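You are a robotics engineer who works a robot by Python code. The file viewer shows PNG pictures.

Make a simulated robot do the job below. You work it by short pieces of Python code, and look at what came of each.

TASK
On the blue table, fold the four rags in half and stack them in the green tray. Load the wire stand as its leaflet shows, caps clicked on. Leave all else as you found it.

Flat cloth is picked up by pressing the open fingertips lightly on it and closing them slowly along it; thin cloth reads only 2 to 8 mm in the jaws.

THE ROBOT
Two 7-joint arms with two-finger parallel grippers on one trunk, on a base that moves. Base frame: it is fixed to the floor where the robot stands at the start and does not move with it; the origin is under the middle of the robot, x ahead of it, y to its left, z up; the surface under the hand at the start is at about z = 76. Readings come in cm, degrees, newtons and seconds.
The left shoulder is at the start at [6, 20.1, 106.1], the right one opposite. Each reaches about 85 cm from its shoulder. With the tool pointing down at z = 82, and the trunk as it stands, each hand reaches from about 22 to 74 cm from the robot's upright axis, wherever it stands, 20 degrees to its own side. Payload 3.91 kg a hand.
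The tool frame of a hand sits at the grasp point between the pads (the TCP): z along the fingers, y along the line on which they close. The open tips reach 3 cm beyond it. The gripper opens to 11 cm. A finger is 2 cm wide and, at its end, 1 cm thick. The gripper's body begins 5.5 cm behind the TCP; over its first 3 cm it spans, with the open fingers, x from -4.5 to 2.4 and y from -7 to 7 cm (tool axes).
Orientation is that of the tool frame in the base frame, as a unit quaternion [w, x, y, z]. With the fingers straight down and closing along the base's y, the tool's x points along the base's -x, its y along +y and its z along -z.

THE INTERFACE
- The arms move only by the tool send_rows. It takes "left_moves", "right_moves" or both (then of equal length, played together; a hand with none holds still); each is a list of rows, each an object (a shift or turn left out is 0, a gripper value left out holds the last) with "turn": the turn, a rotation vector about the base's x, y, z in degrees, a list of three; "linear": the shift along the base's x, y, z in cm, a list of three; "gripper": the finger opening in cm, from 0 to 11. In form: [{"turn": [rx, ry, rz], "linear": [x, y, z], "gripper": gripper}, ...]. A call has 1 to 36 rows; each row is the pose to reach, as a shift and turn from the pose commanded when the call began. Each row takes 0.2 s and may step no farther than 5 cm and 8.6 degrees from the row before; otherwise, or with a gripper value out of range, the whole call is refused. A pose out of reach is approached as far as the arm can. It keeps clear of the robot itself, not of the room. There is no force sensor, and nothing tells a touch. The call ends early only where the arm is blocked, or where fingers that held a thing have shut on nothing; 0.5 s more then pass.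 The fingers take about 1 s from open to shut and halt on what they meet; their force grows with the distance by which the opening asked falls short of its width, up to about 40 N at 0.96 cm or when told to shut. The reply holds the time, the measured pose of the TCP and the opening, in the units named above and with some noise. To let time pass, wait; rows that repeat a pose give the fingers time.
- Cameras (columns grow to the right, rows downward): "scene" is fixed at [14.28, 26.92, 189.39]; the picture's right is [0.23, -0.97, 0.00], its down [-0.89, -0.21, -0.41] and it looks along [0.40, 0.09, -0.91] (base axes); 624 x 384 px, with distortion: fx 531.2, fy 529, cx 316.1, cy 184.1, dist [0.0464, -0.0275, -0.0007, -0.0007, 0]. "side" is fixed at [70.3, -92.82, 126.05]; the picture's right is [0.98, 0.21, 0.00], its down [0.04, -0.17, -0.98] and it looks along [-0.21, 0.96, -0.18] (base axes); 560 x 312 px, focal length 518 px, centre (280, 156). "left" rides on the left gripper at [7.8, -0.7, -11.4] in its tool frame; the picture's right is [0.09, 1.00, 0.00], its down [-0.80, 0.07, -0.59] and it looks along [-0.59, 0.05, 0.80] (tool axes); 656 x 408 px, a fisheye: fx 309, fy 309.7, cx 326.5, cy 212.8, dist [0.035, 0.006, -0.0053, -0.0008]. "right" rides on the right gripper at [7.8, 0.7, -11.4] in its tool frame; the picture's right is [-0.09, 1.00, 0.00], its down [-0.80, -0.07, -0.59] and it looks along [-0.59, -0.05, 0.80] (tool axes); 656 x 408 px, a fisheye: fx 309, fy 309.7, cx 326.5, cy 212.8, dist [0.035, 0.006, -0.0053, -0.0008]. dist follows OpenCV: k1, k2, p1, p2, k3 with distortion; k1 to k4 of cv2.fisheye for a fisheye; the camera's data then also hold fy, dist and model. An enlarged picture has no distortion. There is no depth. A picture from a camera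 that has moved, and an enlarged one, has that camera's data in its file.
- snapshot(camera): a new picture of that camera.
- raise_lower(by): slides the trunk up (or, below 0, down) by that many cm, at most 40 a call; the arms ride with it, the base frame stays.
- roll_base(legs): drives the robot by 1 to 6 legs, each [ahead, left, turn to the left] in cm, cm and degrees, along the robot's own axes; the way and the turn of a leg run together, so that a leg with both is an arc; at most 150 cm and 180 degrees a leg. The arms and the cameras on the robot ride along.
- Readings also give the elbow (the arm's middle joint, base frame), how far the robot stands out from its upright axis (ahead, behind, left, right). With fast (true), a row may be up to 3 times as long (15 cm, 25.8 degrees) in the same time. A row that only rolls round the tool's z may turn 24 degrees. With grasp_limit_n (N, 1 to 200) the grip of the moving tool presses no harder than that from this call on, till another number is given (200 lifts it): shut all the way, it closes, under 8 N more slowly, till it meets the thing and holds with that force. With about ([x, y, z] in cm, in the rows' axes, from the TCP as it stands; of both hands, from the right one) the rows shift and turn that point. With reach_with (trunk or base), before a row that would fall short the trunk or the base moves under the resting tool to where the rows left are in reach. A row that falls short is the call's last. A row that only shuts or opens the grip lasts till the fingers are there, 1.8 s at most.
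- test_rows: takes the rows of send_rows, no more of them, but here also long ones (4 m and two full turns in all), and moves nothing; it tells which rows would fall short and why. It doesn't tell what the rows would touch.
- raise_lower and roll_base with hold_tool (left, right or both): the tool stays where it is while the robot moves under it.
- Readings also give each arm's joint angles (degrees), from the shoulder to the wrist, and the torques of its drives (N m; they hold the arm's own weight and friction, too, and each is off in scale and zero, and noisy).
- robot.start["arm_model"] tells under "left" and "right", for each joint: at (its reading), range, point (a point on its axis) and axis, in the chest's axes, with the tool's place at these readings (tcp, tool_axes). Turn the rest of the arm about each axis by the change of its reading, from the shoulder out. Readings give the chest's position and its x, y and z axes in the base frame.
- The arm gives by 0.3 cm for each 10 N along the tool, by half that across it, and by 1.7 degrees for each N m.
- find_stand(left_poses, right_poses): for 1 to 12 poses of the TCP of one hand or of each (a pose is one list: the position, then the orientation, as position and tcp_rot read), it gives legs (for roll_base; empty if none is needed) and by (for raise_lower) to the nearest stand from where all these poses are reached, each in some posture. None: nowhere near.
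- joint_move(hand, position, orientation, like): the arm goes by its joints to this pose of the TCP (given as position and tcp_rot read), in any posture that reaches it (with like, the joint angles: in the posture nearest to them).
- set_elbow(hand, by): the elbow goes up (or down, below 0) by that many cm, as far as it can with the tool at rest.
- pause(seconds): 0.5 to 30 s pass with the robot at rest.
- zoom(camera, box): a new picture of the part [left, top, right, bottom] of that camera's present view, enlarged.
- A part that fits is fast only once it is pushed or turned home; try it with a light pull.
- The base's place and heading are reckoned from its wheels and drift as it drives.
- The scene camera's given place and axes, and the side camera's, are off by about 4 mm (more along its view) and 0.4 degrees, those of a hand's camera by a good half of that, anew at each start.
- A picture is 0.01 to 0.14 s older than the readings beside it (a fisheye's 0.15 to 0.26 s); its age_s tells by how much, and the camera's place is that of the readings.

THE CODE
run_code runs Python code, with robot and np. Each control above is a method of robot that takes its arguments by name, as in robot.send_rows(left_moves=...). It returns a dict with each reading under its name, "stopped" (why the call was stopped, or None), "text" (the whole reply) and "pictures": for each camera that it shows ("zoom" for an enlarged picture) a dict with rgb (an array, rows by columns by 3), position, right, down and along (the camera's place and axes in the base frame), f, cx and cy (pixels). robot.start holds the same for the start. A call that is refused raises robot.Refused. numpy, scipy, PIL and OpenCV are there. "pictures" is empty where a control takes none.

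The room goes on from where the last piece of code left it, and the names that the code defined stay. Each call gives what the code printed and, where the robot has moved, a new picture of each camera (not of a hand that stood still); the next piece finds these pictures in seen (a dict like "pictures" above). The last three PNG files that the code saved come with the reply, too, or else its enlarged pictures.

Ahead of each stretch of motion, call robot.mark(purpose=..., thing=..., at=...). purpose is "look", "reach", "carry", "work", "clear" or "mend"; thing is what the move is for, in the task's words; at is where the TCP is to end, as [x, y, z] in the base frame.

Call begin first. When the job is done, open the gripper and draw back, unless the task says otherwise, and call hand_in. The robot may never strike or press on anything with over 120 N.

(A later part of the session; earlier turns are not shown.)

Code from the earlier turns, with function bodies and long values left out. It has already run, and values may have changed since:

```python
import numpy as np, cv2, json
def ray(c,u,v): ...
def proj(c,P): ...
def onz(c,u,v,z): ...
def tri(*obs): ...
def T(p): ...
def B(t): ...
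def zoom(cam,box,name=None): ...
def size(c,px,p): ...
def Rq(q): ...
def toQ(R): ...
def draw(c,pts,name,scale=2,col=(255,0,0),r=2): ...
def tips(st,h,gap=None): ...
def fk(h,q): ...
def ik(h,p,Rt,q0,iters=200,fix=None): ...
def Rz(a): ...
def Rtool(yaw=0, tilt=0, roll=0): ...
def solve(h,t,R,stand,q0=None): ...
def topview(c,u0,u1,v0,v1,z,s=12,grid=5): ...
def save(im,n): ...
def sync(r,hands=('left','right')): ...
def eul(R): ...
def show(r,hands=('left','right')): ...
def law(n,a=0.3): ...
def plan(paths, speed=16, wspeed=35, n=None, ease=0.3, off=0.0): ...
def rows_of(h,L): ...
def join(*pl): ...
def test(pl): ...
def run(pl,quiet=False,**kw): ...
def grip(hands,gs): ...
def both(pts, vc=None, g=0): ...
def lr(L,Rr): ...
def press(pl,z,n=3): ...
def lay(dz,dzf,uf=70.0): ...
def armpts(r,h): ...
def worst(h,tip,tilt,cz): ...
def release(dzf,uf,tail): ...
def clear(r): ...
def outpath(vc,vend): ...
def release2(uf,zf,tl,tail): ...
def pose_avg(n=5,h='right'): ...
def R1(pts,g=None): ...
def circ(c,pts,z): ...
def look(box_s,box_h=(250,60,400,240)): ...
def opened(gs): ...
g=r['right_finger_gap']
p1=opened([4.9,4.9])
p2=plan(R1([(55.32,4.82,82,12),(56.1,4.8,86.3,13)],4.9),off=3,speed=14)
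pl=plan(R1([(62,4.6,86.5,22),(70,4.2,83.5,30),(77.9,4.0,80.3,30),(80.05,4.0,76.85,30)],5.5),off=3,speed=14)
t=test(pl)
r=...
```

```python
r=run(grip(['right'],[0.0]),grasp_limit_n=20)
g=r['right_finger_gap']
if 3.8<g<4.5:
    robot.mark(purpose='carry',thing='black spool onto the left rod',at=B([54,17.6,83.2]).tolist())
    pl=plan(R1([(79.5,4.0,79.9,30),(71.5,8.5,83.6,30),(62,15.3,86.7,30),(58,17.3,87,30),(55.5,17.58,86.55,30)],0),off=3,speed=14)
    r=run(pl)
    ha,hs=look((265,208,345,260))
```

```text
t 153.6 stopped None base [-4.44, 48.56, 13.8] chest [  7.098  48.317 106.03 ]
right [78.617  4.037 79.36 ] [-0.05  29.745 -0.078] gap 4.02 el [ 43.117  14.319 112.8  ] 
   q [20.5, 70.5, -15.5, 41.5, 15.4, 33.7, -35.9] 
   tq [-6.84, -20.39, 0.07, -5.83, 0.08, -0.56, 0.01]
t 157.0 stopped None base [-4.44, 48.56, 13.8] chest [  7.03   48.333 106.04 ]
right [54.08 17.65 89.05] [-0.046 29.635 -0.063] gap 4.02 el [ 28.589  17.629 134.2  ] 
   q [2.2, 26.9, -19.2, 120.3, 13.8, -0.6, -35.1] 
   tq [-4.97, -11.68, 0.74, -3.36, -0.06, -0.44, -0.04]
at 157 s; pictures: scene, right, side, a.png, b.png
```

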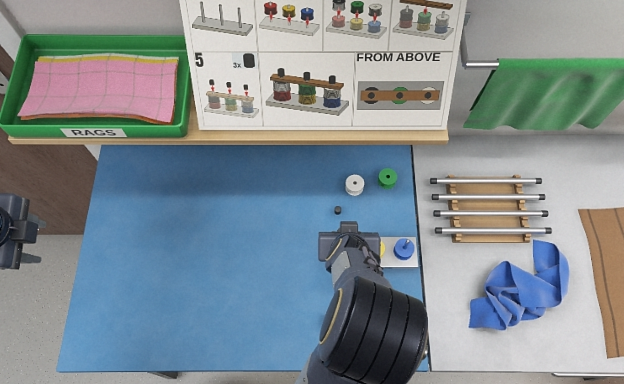

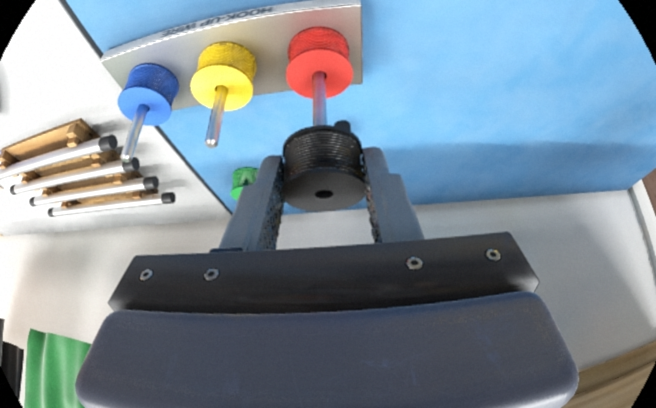

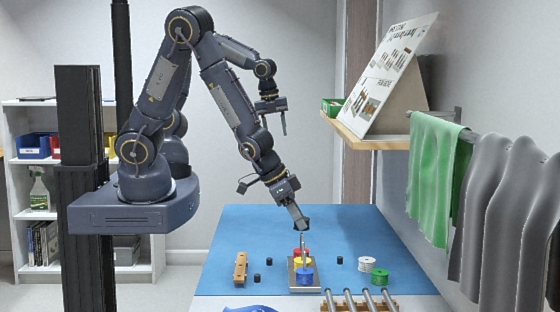

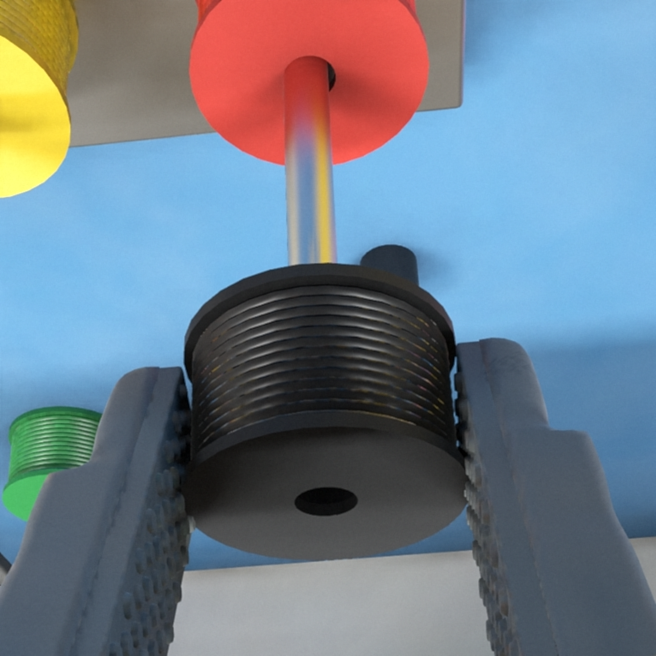

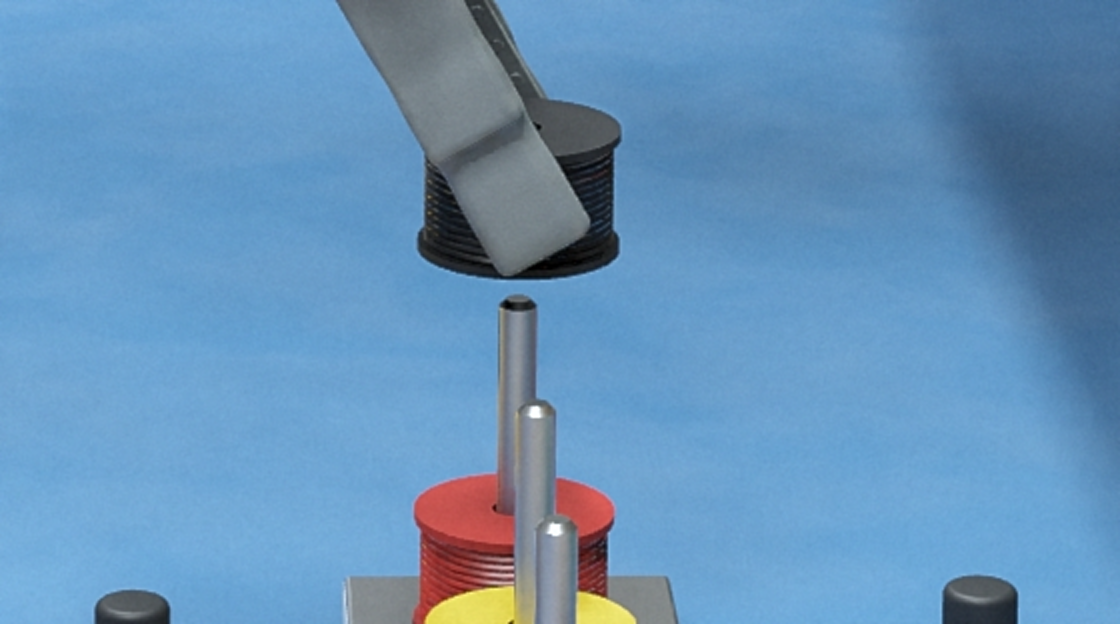

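```python
pl=plan(R1([(55.5,17.56,85.6,30),(55.5,17.56,83.8,30),(55.5,17.56,80.68,30)],0),off=3,speed=6)
r=run(pl)
ha,hs=look((265,228,345,288),(230,40,430,250))
```

```text
t 158.7 stopped None base [-4.44, 48.56, 13.8] chest [  7.032  48.343 106.05 ]
right [54.1   17.604 83.37 ] [-0.054 29.855 -0.093] gap 4.02 el [ 32.49   14.555 130.2  ] 
   q [14.4, 35.8, -8.7, 119.6, 9.8, -10.4, -34.6] 
   tq [-4.62, -11.36, 0.26, -1.47, 0.06, 0.0, -0.08]
at 159 s; pictures: scene, right, side, a.png, b.png
```

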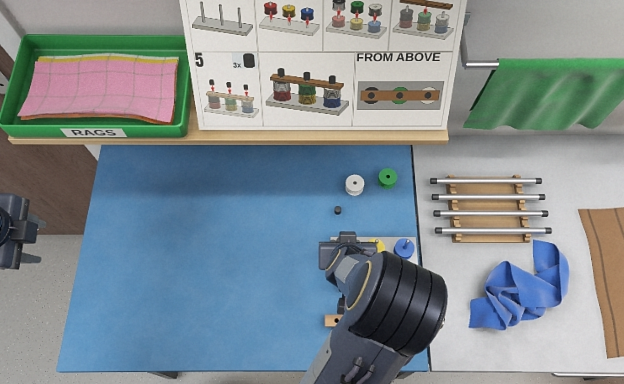

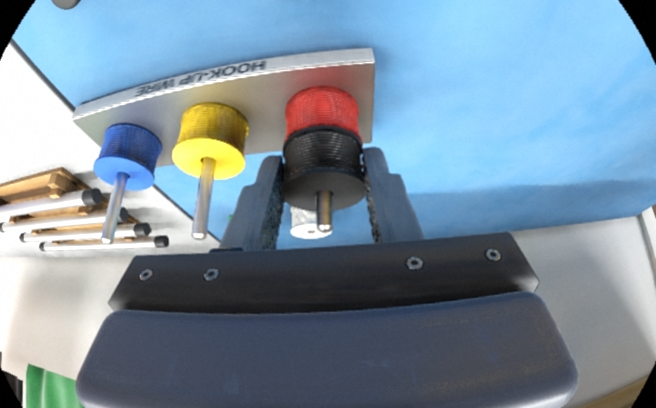

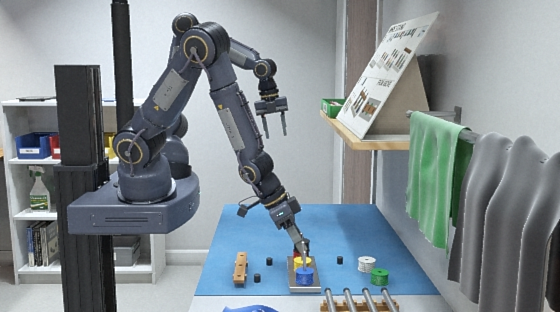

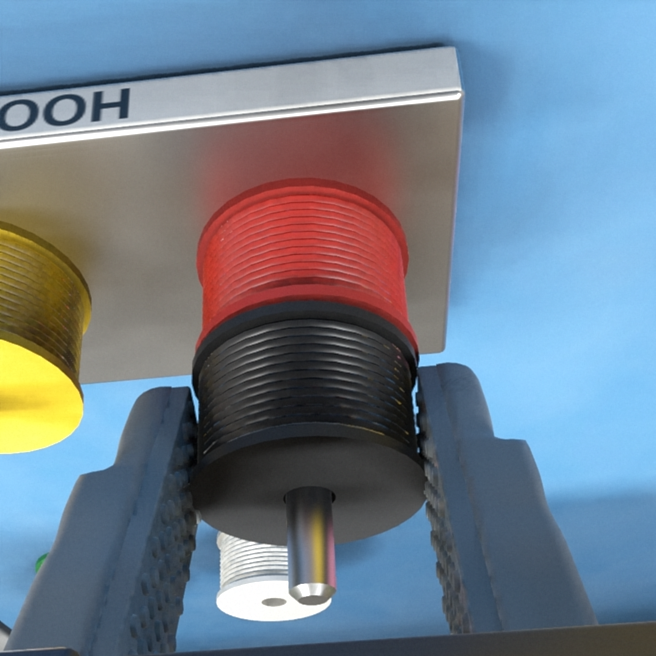

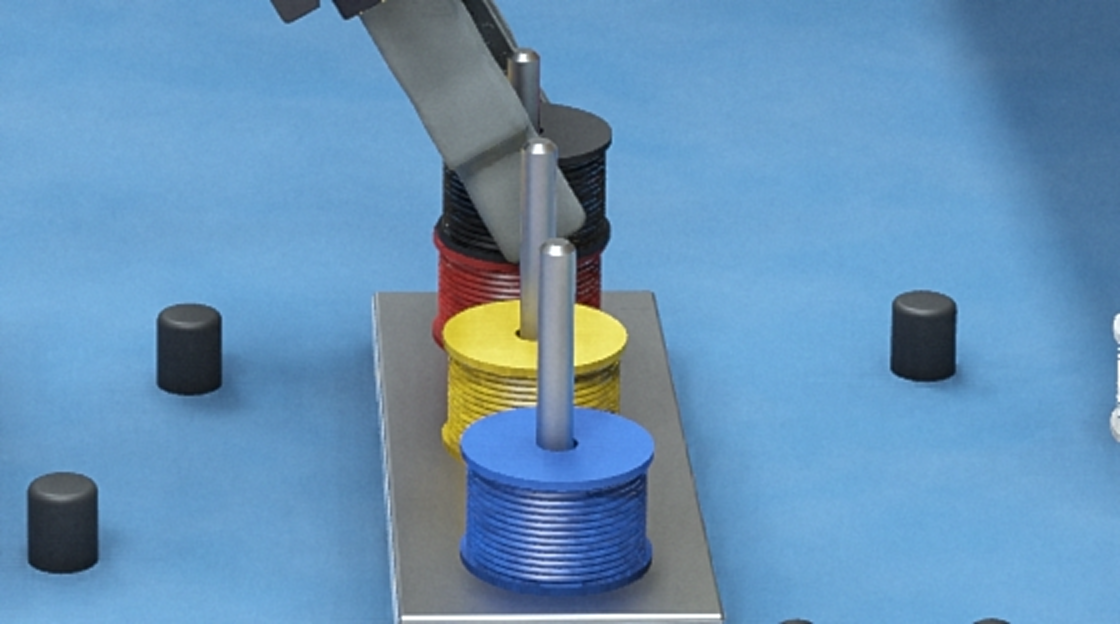

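```python
robot.mark(purpose='clear',thing='black spool',at=B([55,17.6,88.7]).tolist())
p1=opened([4.9,4.9])
p2=plan(R1([(55.5,17.56,83.3,30),(56.3,17.5,86.2,28)],4.9),off=3,speed=13)
r=run(join(p1,p2),quiet=True)
robot.mark(purpose='reach',thing='green spool',at=B([72,7.35,79.5]).tolist())
pl=plan(R1([(62,13.5,86.3,26),(68.5,8.3,83,23),(71.9,7.35,80,22),(73.15,7.33,76.72,22)],5.5),off=3,speed=13)
r=run(pl); clear(r)
ha,hs=look((335,235,415,295),(230,60,420,250))
```

```text
t 163.6 stopped None base [-4.44, 48.56, 13.8] chest [  7.098  48.317 106.04 ]
right [72.098  7.377 79.42 ] [ 0.001 22.054 -0.002] gap 5.41 el [ 42.212  16.586 118.7  ] 
   q [13.7, 61.7, -21.7, 62.2, 17.6, 30.3, -35.8] 
   tq [-6.66, -19.65, 0.11, -4.87, 0.14, -0.47, 0.04]
left axis to shelf 24.4
right axis to shelf 7.6
at 164 s; pictures: scene, right, side, a.png, b.png
```

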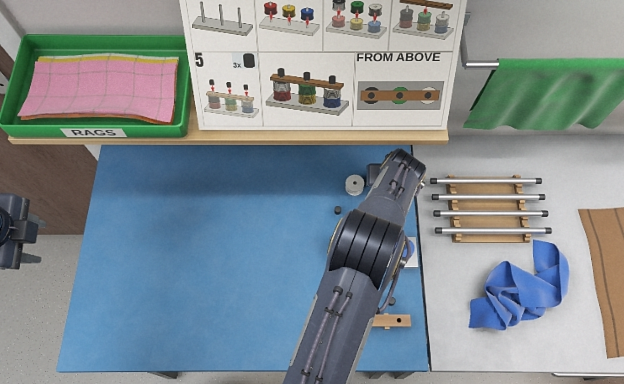

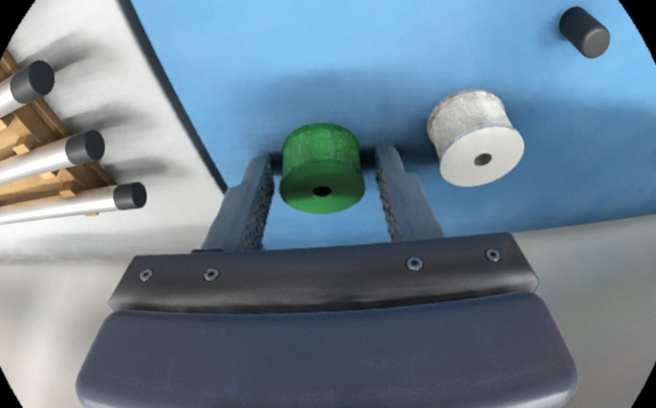

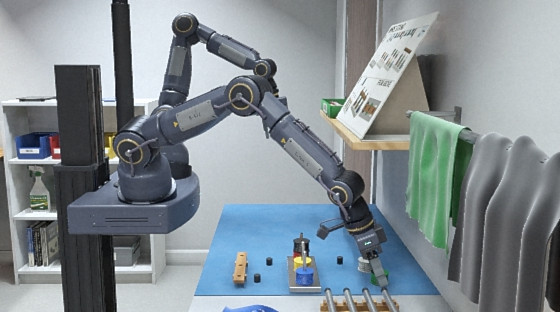

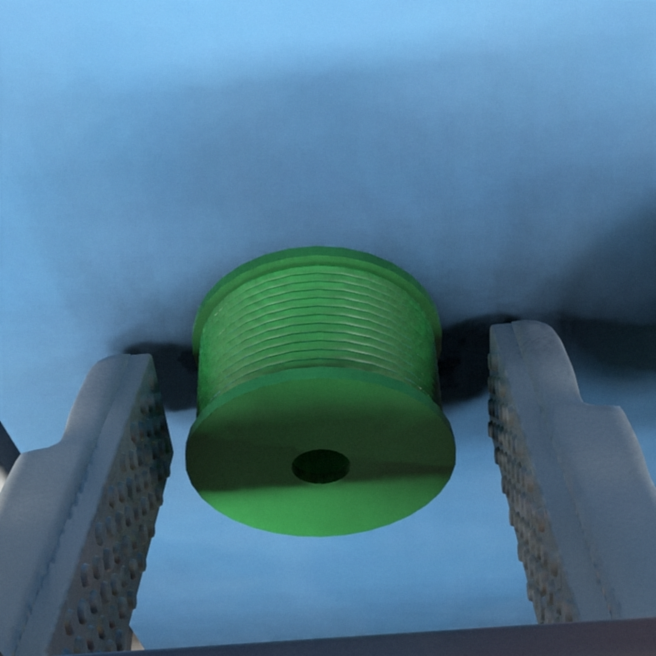

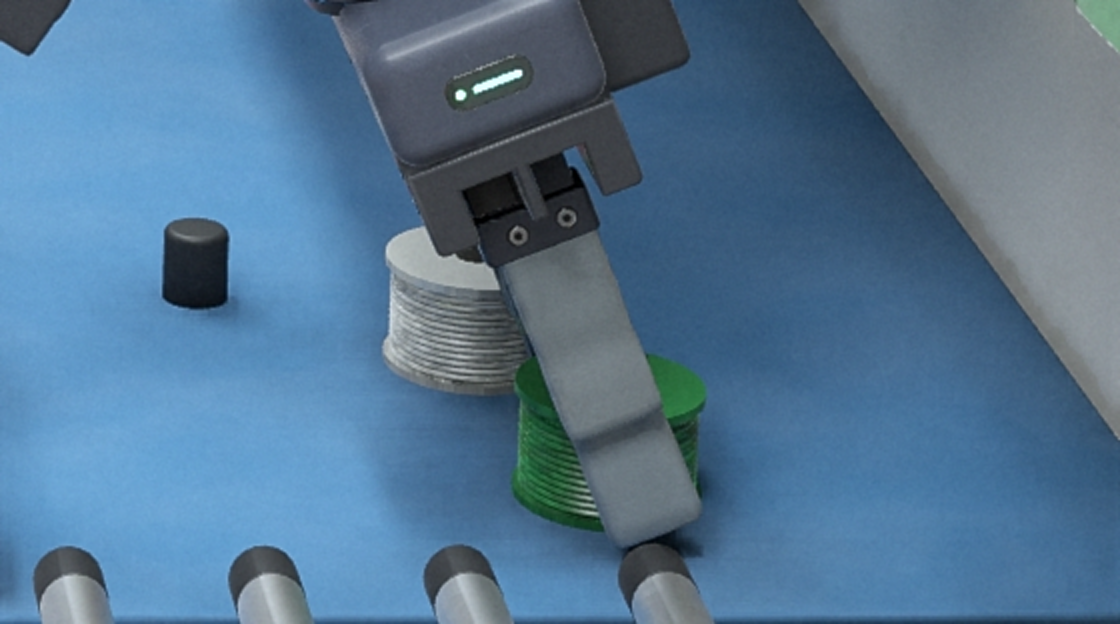

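```python
r=run(grip(['right'],[0.0]),grasp_limit_n=20)
g=r['right_finger_gap']
if 3.8<g<4.5:
    robot.mark(purpose='carry',thing='green spool onto the middle rod',at=B([54.3,11.2,83.3]).tolist())
    pl=plan(R1([(72.2,7.4,79.3,22),(67,8.6,83.3,22),(61.5,10.4,86.5,22),(58,11.05,86.9,22),(55.48,11.16,86.45,22)],0),off=3,speed=13)
    r=run(pl)
    ha,hs=look((265,213,345,265))
```

```text
t 165.0 stopped None base [-4.44, 48.56, 13.8] chest [  7.079  48.322 106.05 ]
right [72.069  7.342 79.43 ] [ 0.004 21.942  0.012] gap 4.1 el [ 42.212  16.586 118.7  ] 
   q [13.7, 61.7, -21.8, 62.1, 17.5, 30.5, -35.7] 
   tq [-6.87, -17.04, 0.2, -4.18, 0.19, 0.05, 0.04]
t 167.5 stopped None base [-4.44, 48.56, 13.8] chest [  7.04   48.331 106.04 ]
right [54.429 11.178 89.12 ] [ 0.027 21.955  0.133] gap 4.1 el [ 29.088  16.69  133.5  ] 
   q [6.3, 28.1, -24.1, 109.3, 12.3, 16.3, -39.1] 
   tq [-4.19, -12.05, 0.68, -3.69, 0.19, -0.36, 0.05]
at 168 s; pictures: scene, right, side, a.png, b.png
```

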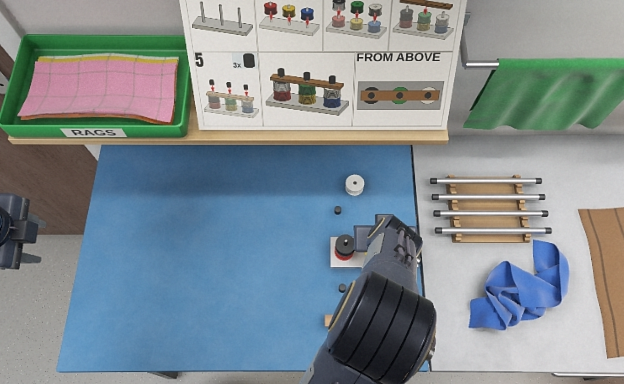

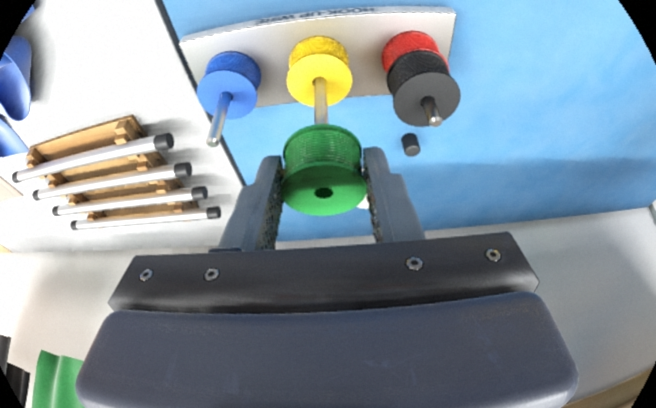

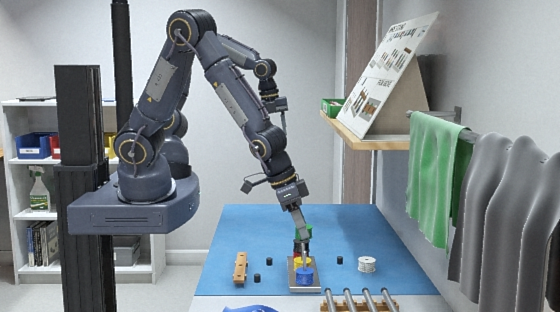

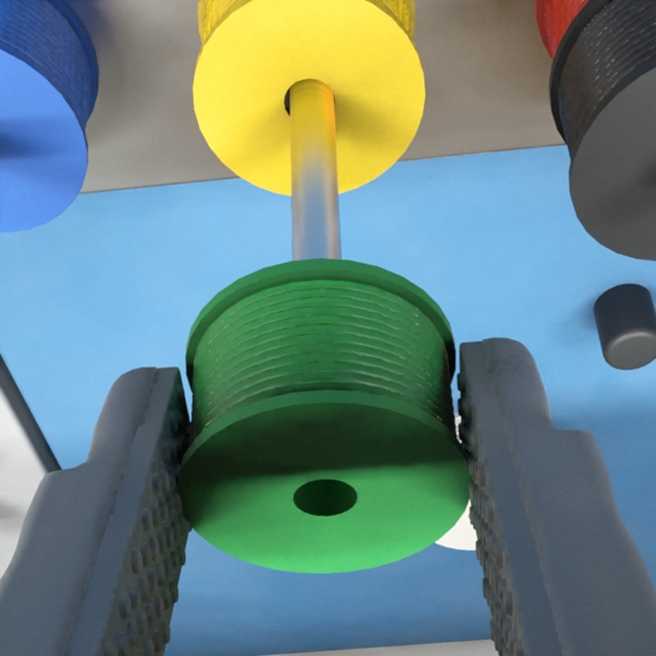

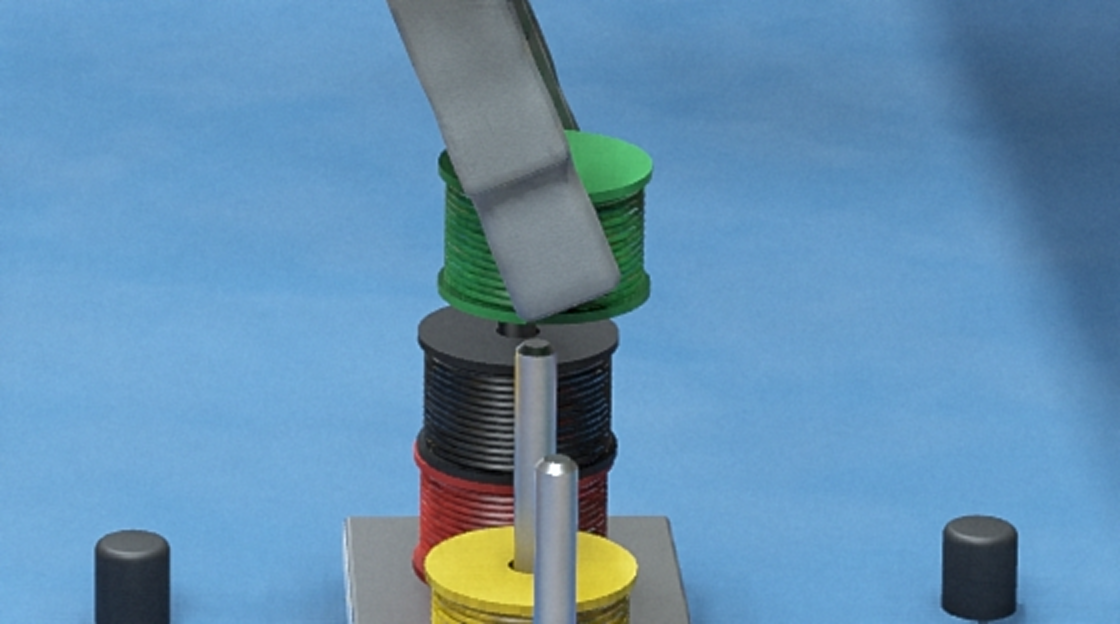

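```python
pl=plan(R1([(55.32,11.15,85.6,22),(55.32,11.15,83.8,22),(55.32,11.15,80.62,22)],0),off=3,speed=6)
r=run(pl)
ha,hs=look((265,228,345,288),(230,40,430,250))
```

```text
t 169.2 stopped None base [-4.44, 48.56, 13.8] chest [  7.064  48.346 106.05 ]
right [54.341 11.199 83.43 ] [ 0.145 22.064  0.142] gap 4.1 el [ 32.135  13.92  130.1  ] 
   q [16.4, 35.3, -15.1, 109.4, 14.4, 7.4, -43.6] 
   tq [-3.05, -11.34, 0.05, -1.24, -0.07, 0.18, 0.05]
at 169 s; pictures: scene, right, side, a.png, b.png
```

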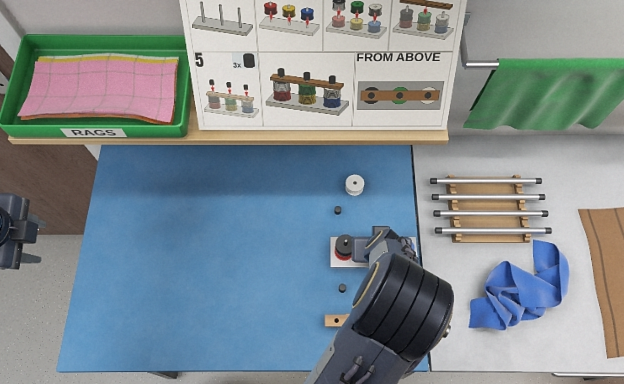

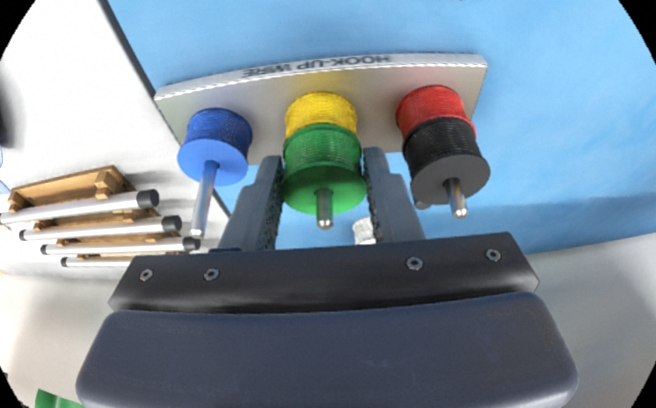

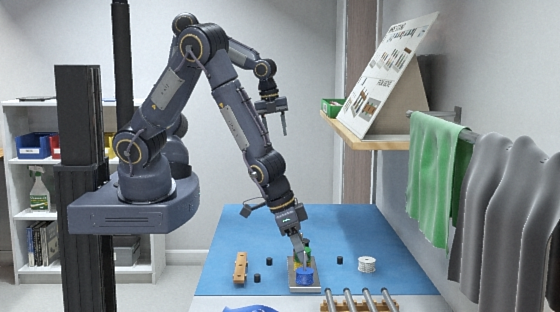

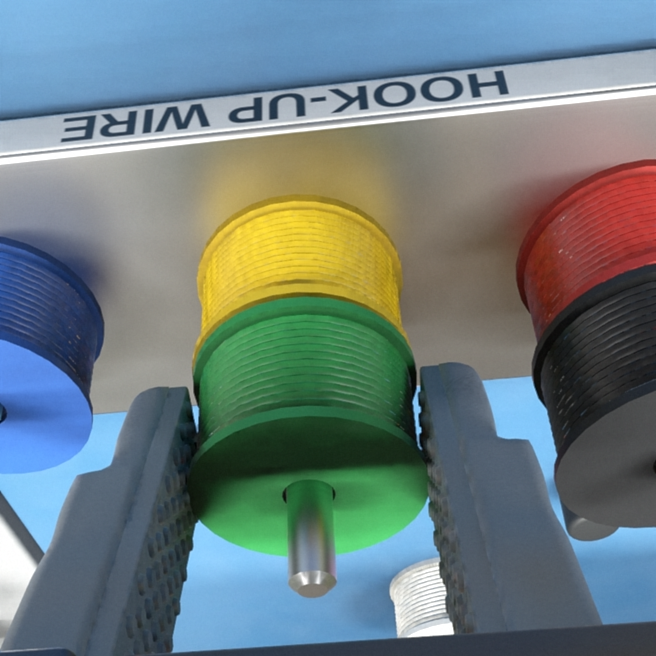

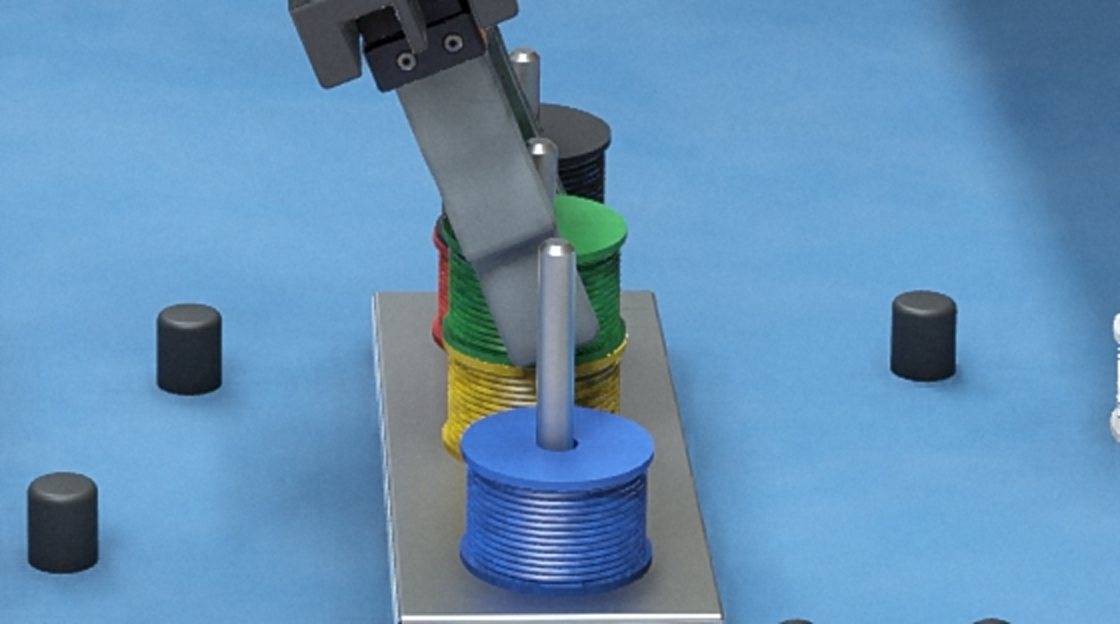

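```python
robot.mark(purpose='clear',thing='green spool',at=B([55,11.2,88.9]).tolist())
p1=opened([4.8,4.8])
p2=plan(R1([(55.32,11.15,83.3,22),(56.1,11.2,86.2,22)],4.8),off=3,speed=13)
r=run(join(p1,p2),quiet=True)
robot.mark(purpose='reach',thing='white spool',at=B([70.35,14.97,79.5]).tolist())
pl=plan(R1([(61.5,12.7,86.2,22),(67.3,14.6,83,22),(70.4,14.95,80,22),(71.48,14.95,76.72,22)],5.5),off=3,speed=13)
r=run(pl); clear(r)
ha,hs=look((315,220,395,280),(230,60,420,250))
```

```text
t 173.5 stopped None base [-4.44, 48.56, 13.8] chest [  7.095  48.349 106.05 ]
right [70.415 14.993 79.33 ] [ 0.03  21.843  0.146] gap 5.5 el [ 42.319  20.978 121.5  ] 
   q [4.0, 59.6, -24.2, 74.5, 18.5, 22.4, -30.6] 
   tq [-6.92, -17.85, 0.0, -4.23, 0.05, -0.49, -0.02]
left axis to shelf 24.4
right axis to shelf 8.1
at 174 s; pictures: scene, right, side, a.png, b.png
```

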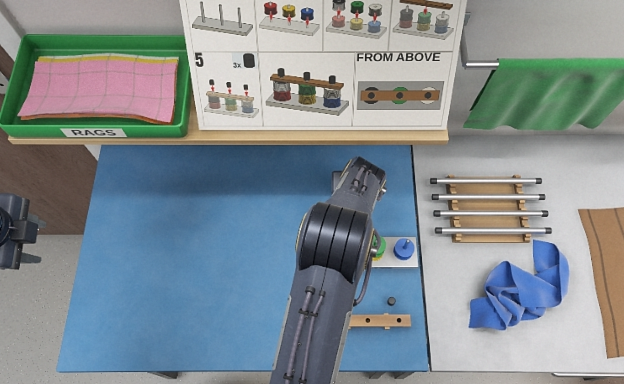

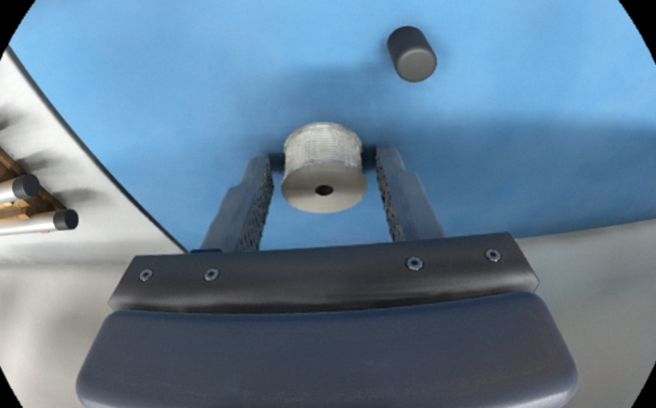

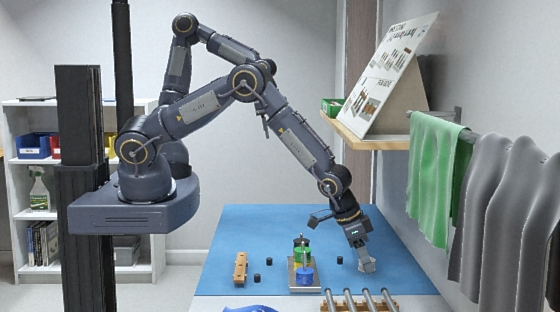

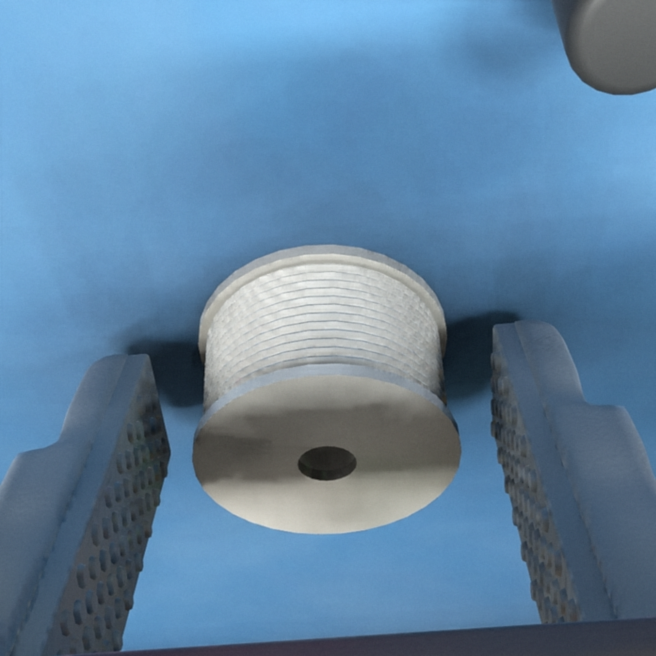

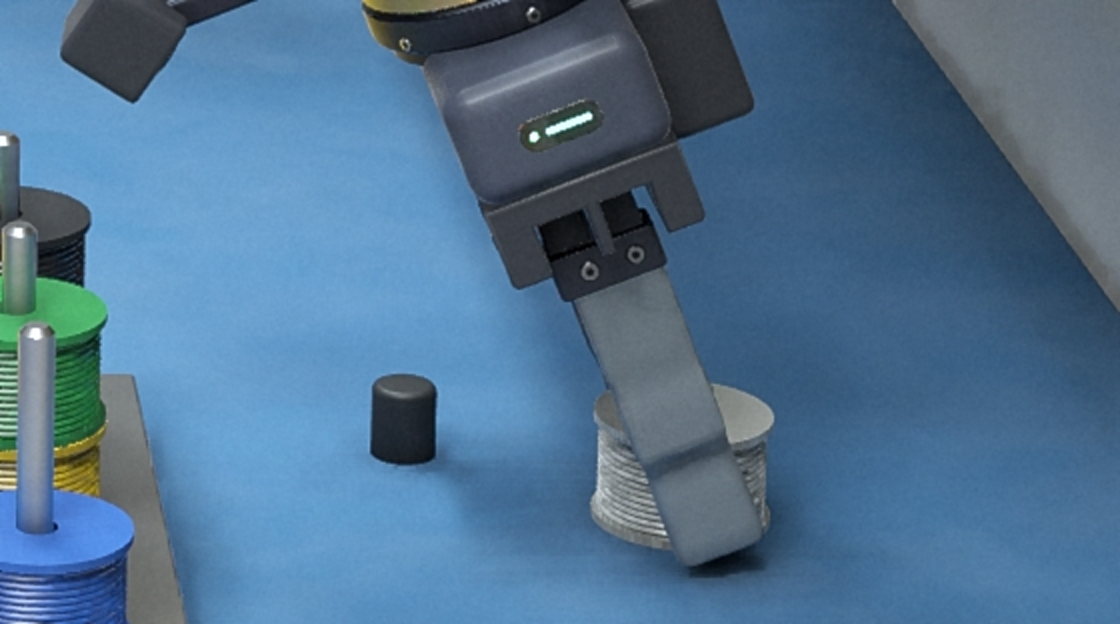

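```python
r=run(grip(['right'],[0.0]),grasp_limit_n=20)
g=r['right_finger_gap']
if 3.8<g<4.5:
    robot.mark(purpose='carry',thing='white spool onto the right rod',at=B([54.3,4.8,83.3]).tolist())
    pl=plan(R1([(71,14.7,79.5,22),(66.5,11,83.5,22),(61.3,6.6,86.5,22),(58,5.1,86.9,22),(55.42,4.78,86.45,22)],0),off=3,speed=13)
    r=run(pl)
    ha,hs=look((265,218,345,270))
```

```text
t 174.9 stopped None base [-4.44, 48.56, 13.8] chest [  7.095  48.349 106.05 ]
right [70.418 14.962 79.36 ] [-0.002 21.585  0.051] gap 4.06 el [ 42.319  20.978 121.5  ] 
   q [3.9, 59.6, -24.3, 74.3, 18.5, 22.7, -30.4] 
   tq [-7.08, -17.62, -0.48, -4.31, 0.06, -0.4, 0.06]
t 177.7 stopped None base [-4.44, 48.56, 13.8] chest [  7.038  48.321 106.05 ]
right [54.369  4.803 89.17 ] [ 0.018 21.71   0.158] gap 4.06 el [ 28.694  13.701 132.3  ] 
   q [17.9, 28.5, -20.1, 101.9, 15.2, 22.4, -49.1] 
   tq [-4.36, -13.37, 0.38, -3.7, 0.01, -0.28, 0.1]
at 178 s; pictures: scene, right, side, a.png, b.png
```

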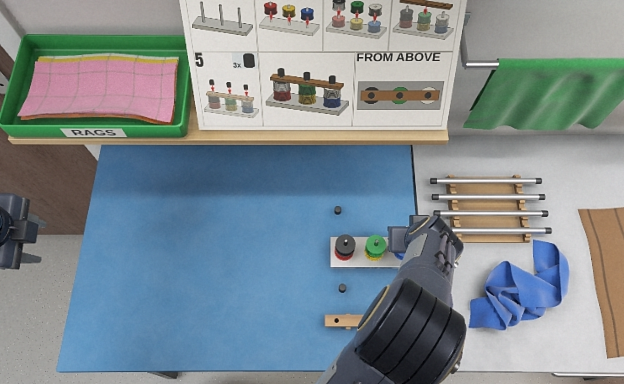

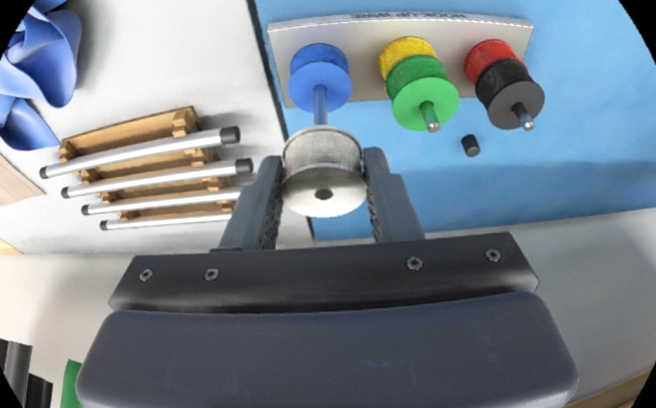

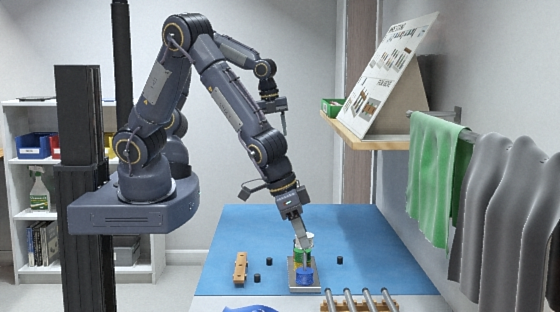

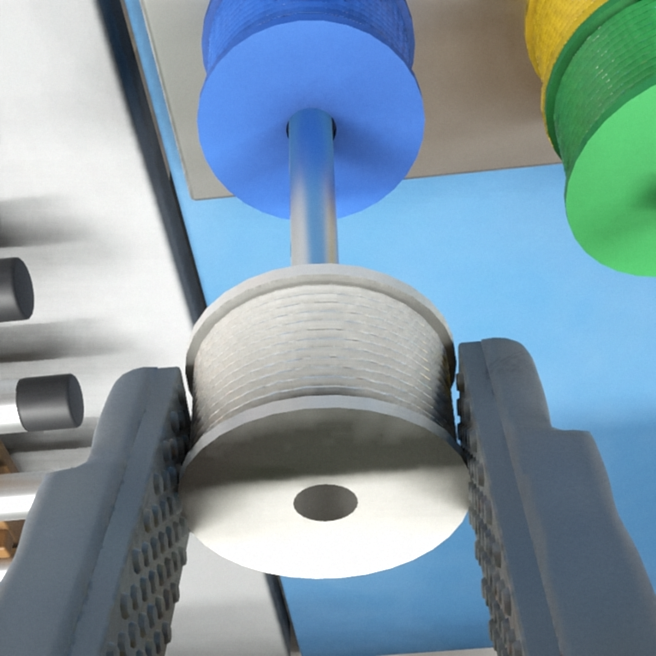

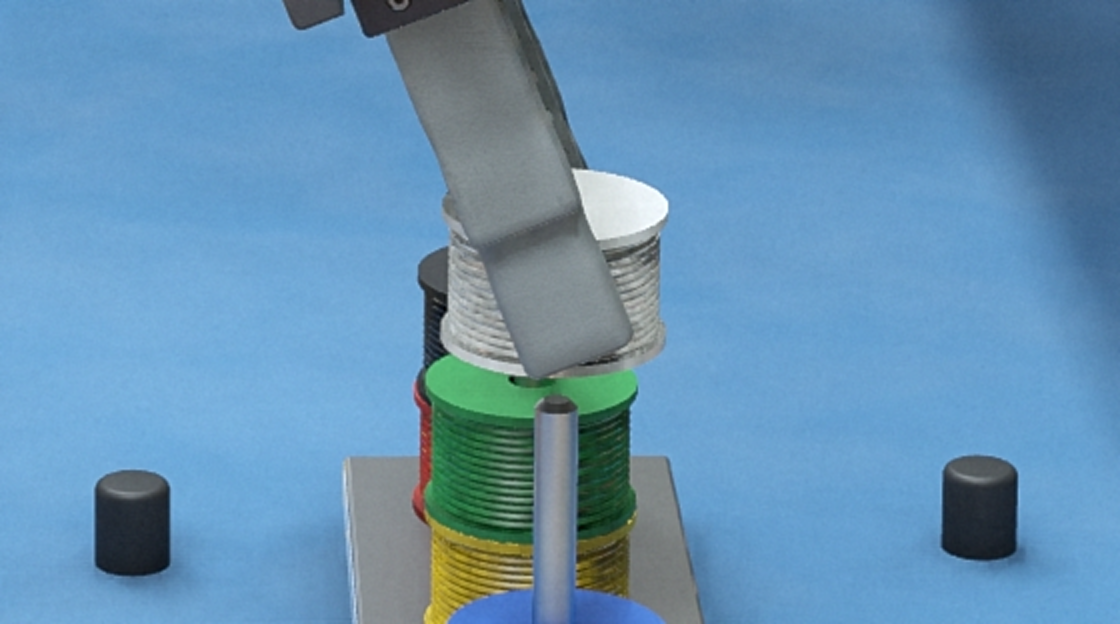

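```python
pl=plan(R1([(55.46,4.74,85.6,22),(55.46,4.74,83.8,22),(55.46,4.74,80.7,22)],0),off=3,speed=6)
r=run(pl)
ha,hs=look((265,228,345,288),(230,40,430,250))
zBar=zoom('scene',[316,275,420,339],'c.png')
```

```text
t 179.3 stopped None base [-4.44, 48.56, 13.8] chest [  7.055  48.307 106.05 ]
right [54.416  4.741 83.38 ] [ 0.018 21.71   0.158] gap 4.06 el [ 31.157  11.068 128.9  ] 
   q [25.8, 35.8, -13.1, 101.6, 18.2, 14.6, -54.1] 
   tq [-5.21, -14.93, 0.62, -3.4, 0.09, -0.23, 0.12]
at 179 s; pictures: scene, right, side, a.png, b.png, c.png
```

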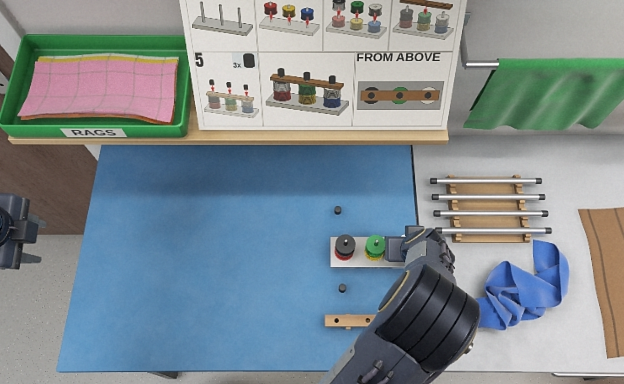

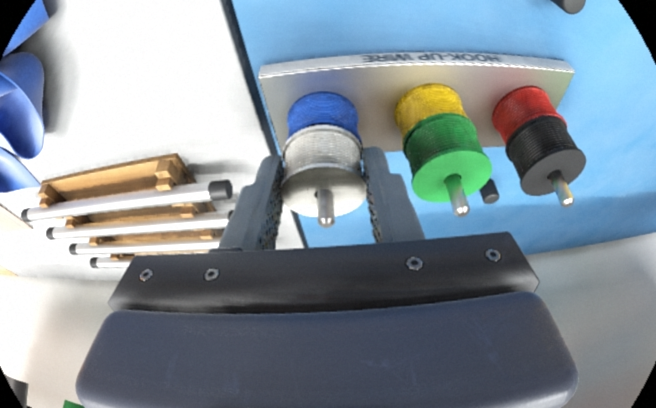

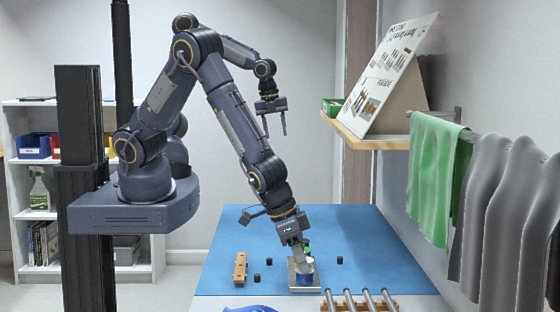

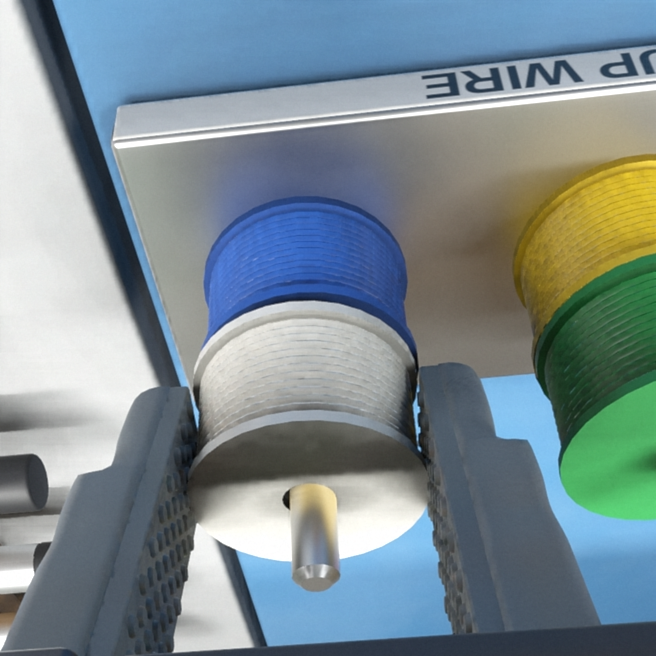

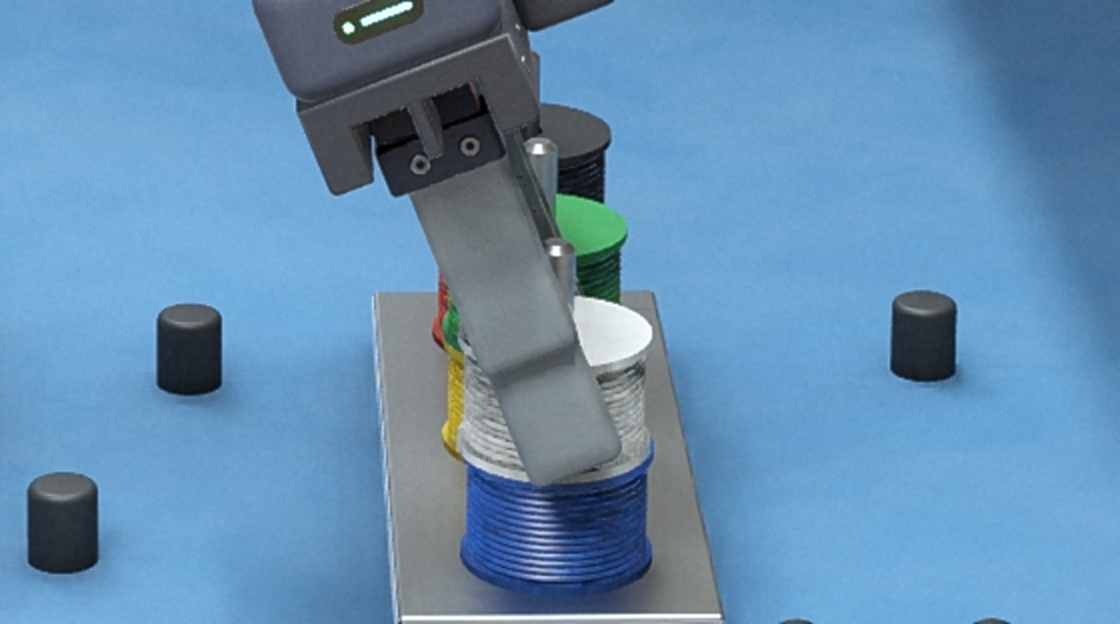

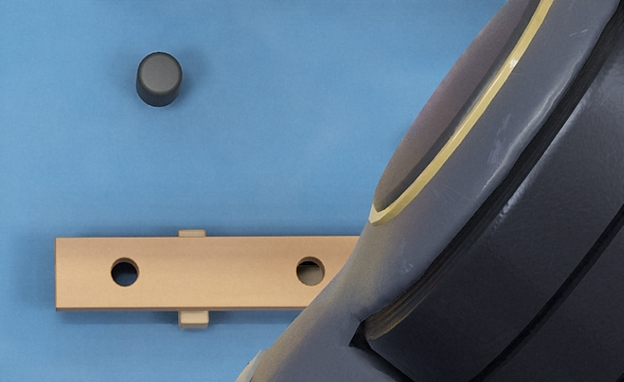

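```python
robot.mark(purpose='clear',thing='white spool',at=B([53.5,5,89]).tolist())
p1=opened([4.8,4.8])
p2=plan(R1([(55.46,4.74,83.3,22),(54.6,5.0,86.2,20)],4.8),off=3,speed=13)
r=run(join(p1,p2),quiet=True)
robot.mark(purpose='reach',thing='wooden bar',at=B([40.07,12.97,80.3]).tolist())
pl=plan(R1([(47,9.5,86.5,9,-45,4.4),(40.6,12.7,82.5,0,-86,4.0),(40.07,12.97,79.5,0,-89.45,4.0)]),off=3,speed=14,wspeed=40)
t=test(pl)
if 'every row' in t['text']:
    r=run(pl)
    ha,hs=look((205,235,285,295),(230,0,430,250))
```

```text
17 rows; every row is in reach
t 184.9 stopped None base [-4.44, 48.56, 13.8] chest [  7.035  48.353 106.04 ]
right [40.108 13.053 82.41 ] [-89.413  -0.322   0.036] gap 4.18 el [ 34.519  23.632 131.8  ] 
   q [-11.1, 40.0, -51.8, 123.0, 35.8, 22.6, 27.5] 
   tq [-4.17, -9.13, -1.3, -1.49, 0.05, -0.12, 0.02]
at 185 s; pictures: scene, right, side, a.png, b.png
```

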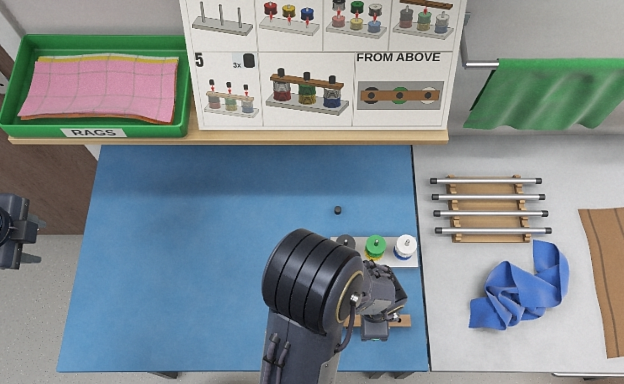

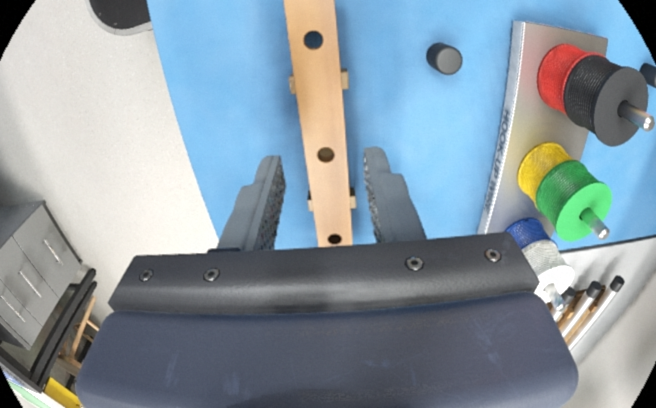

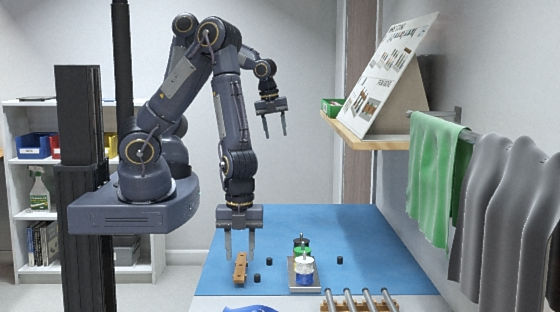

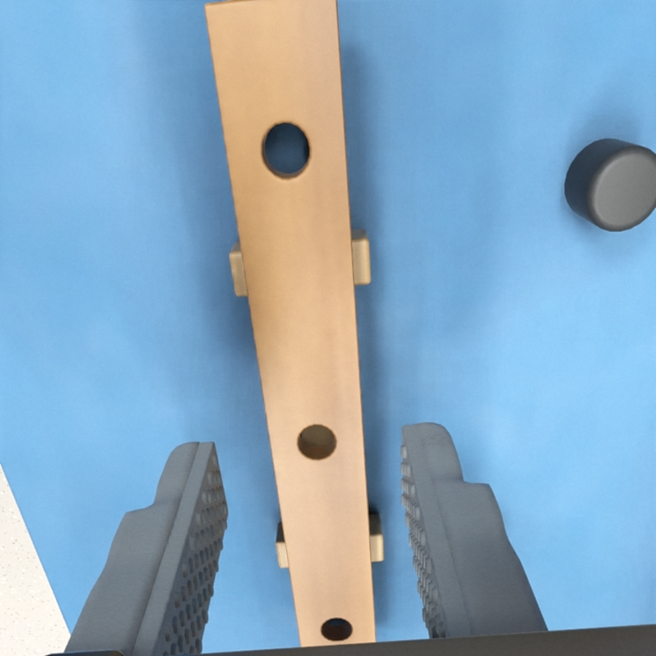

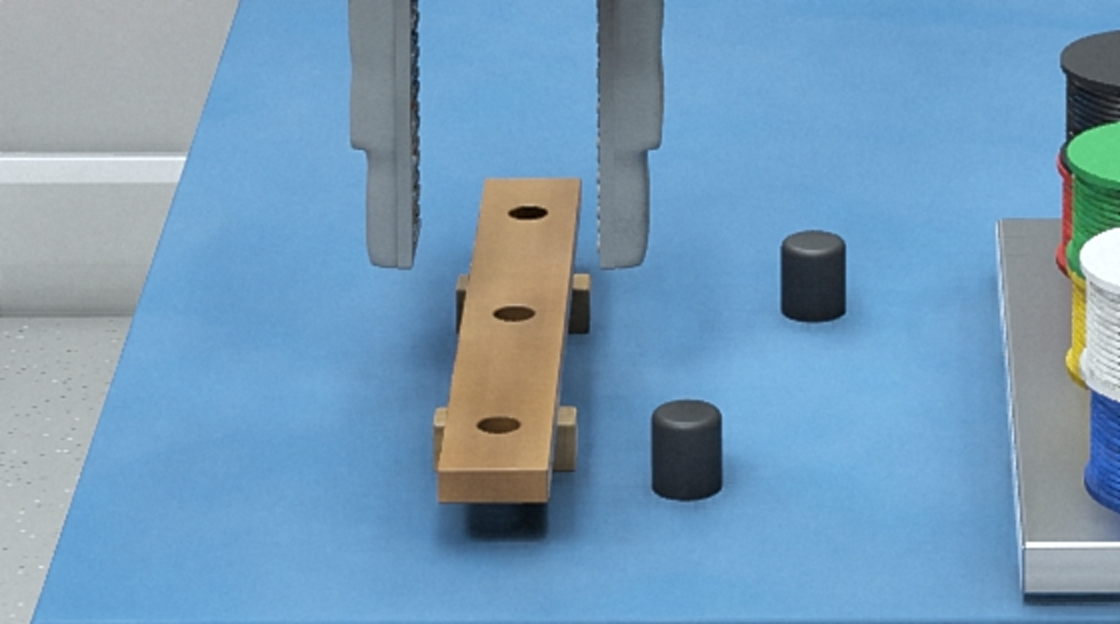

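```python
for n,uv in dict(hL=(286,150.5),hM=(317,442),hR=(336.5,629)).items(): print(n,T(onz(ha,*uv,77.95)),T(onz(ha,*uv,77.7)))
print('cam',T(ha['position']))
print('cap1',T(onz(ha,622,186,77.5)))
pt=np.array(r['right_position']); Rt_=Rq(r['right_tcp_rot'])
zoom('right',[295,125,355,185],'a.png'); zoom('side',[225,245,265,290],'b.png');
```

```text
hL [39.951 19.521 77.95 ] [39.938 19.5   77.7  ]
hM [40.062 13.213 77.95 ] [40.051 13.093 77.7  ]
hR [40.16   6.935 77.95 ] [40.151  6.715 77.7  ]
cam [40.767 20.798 93.72 ]
cap1 [46.832 18.307 77.5  ]
at 185 s; pictures: a.png, b.png
```

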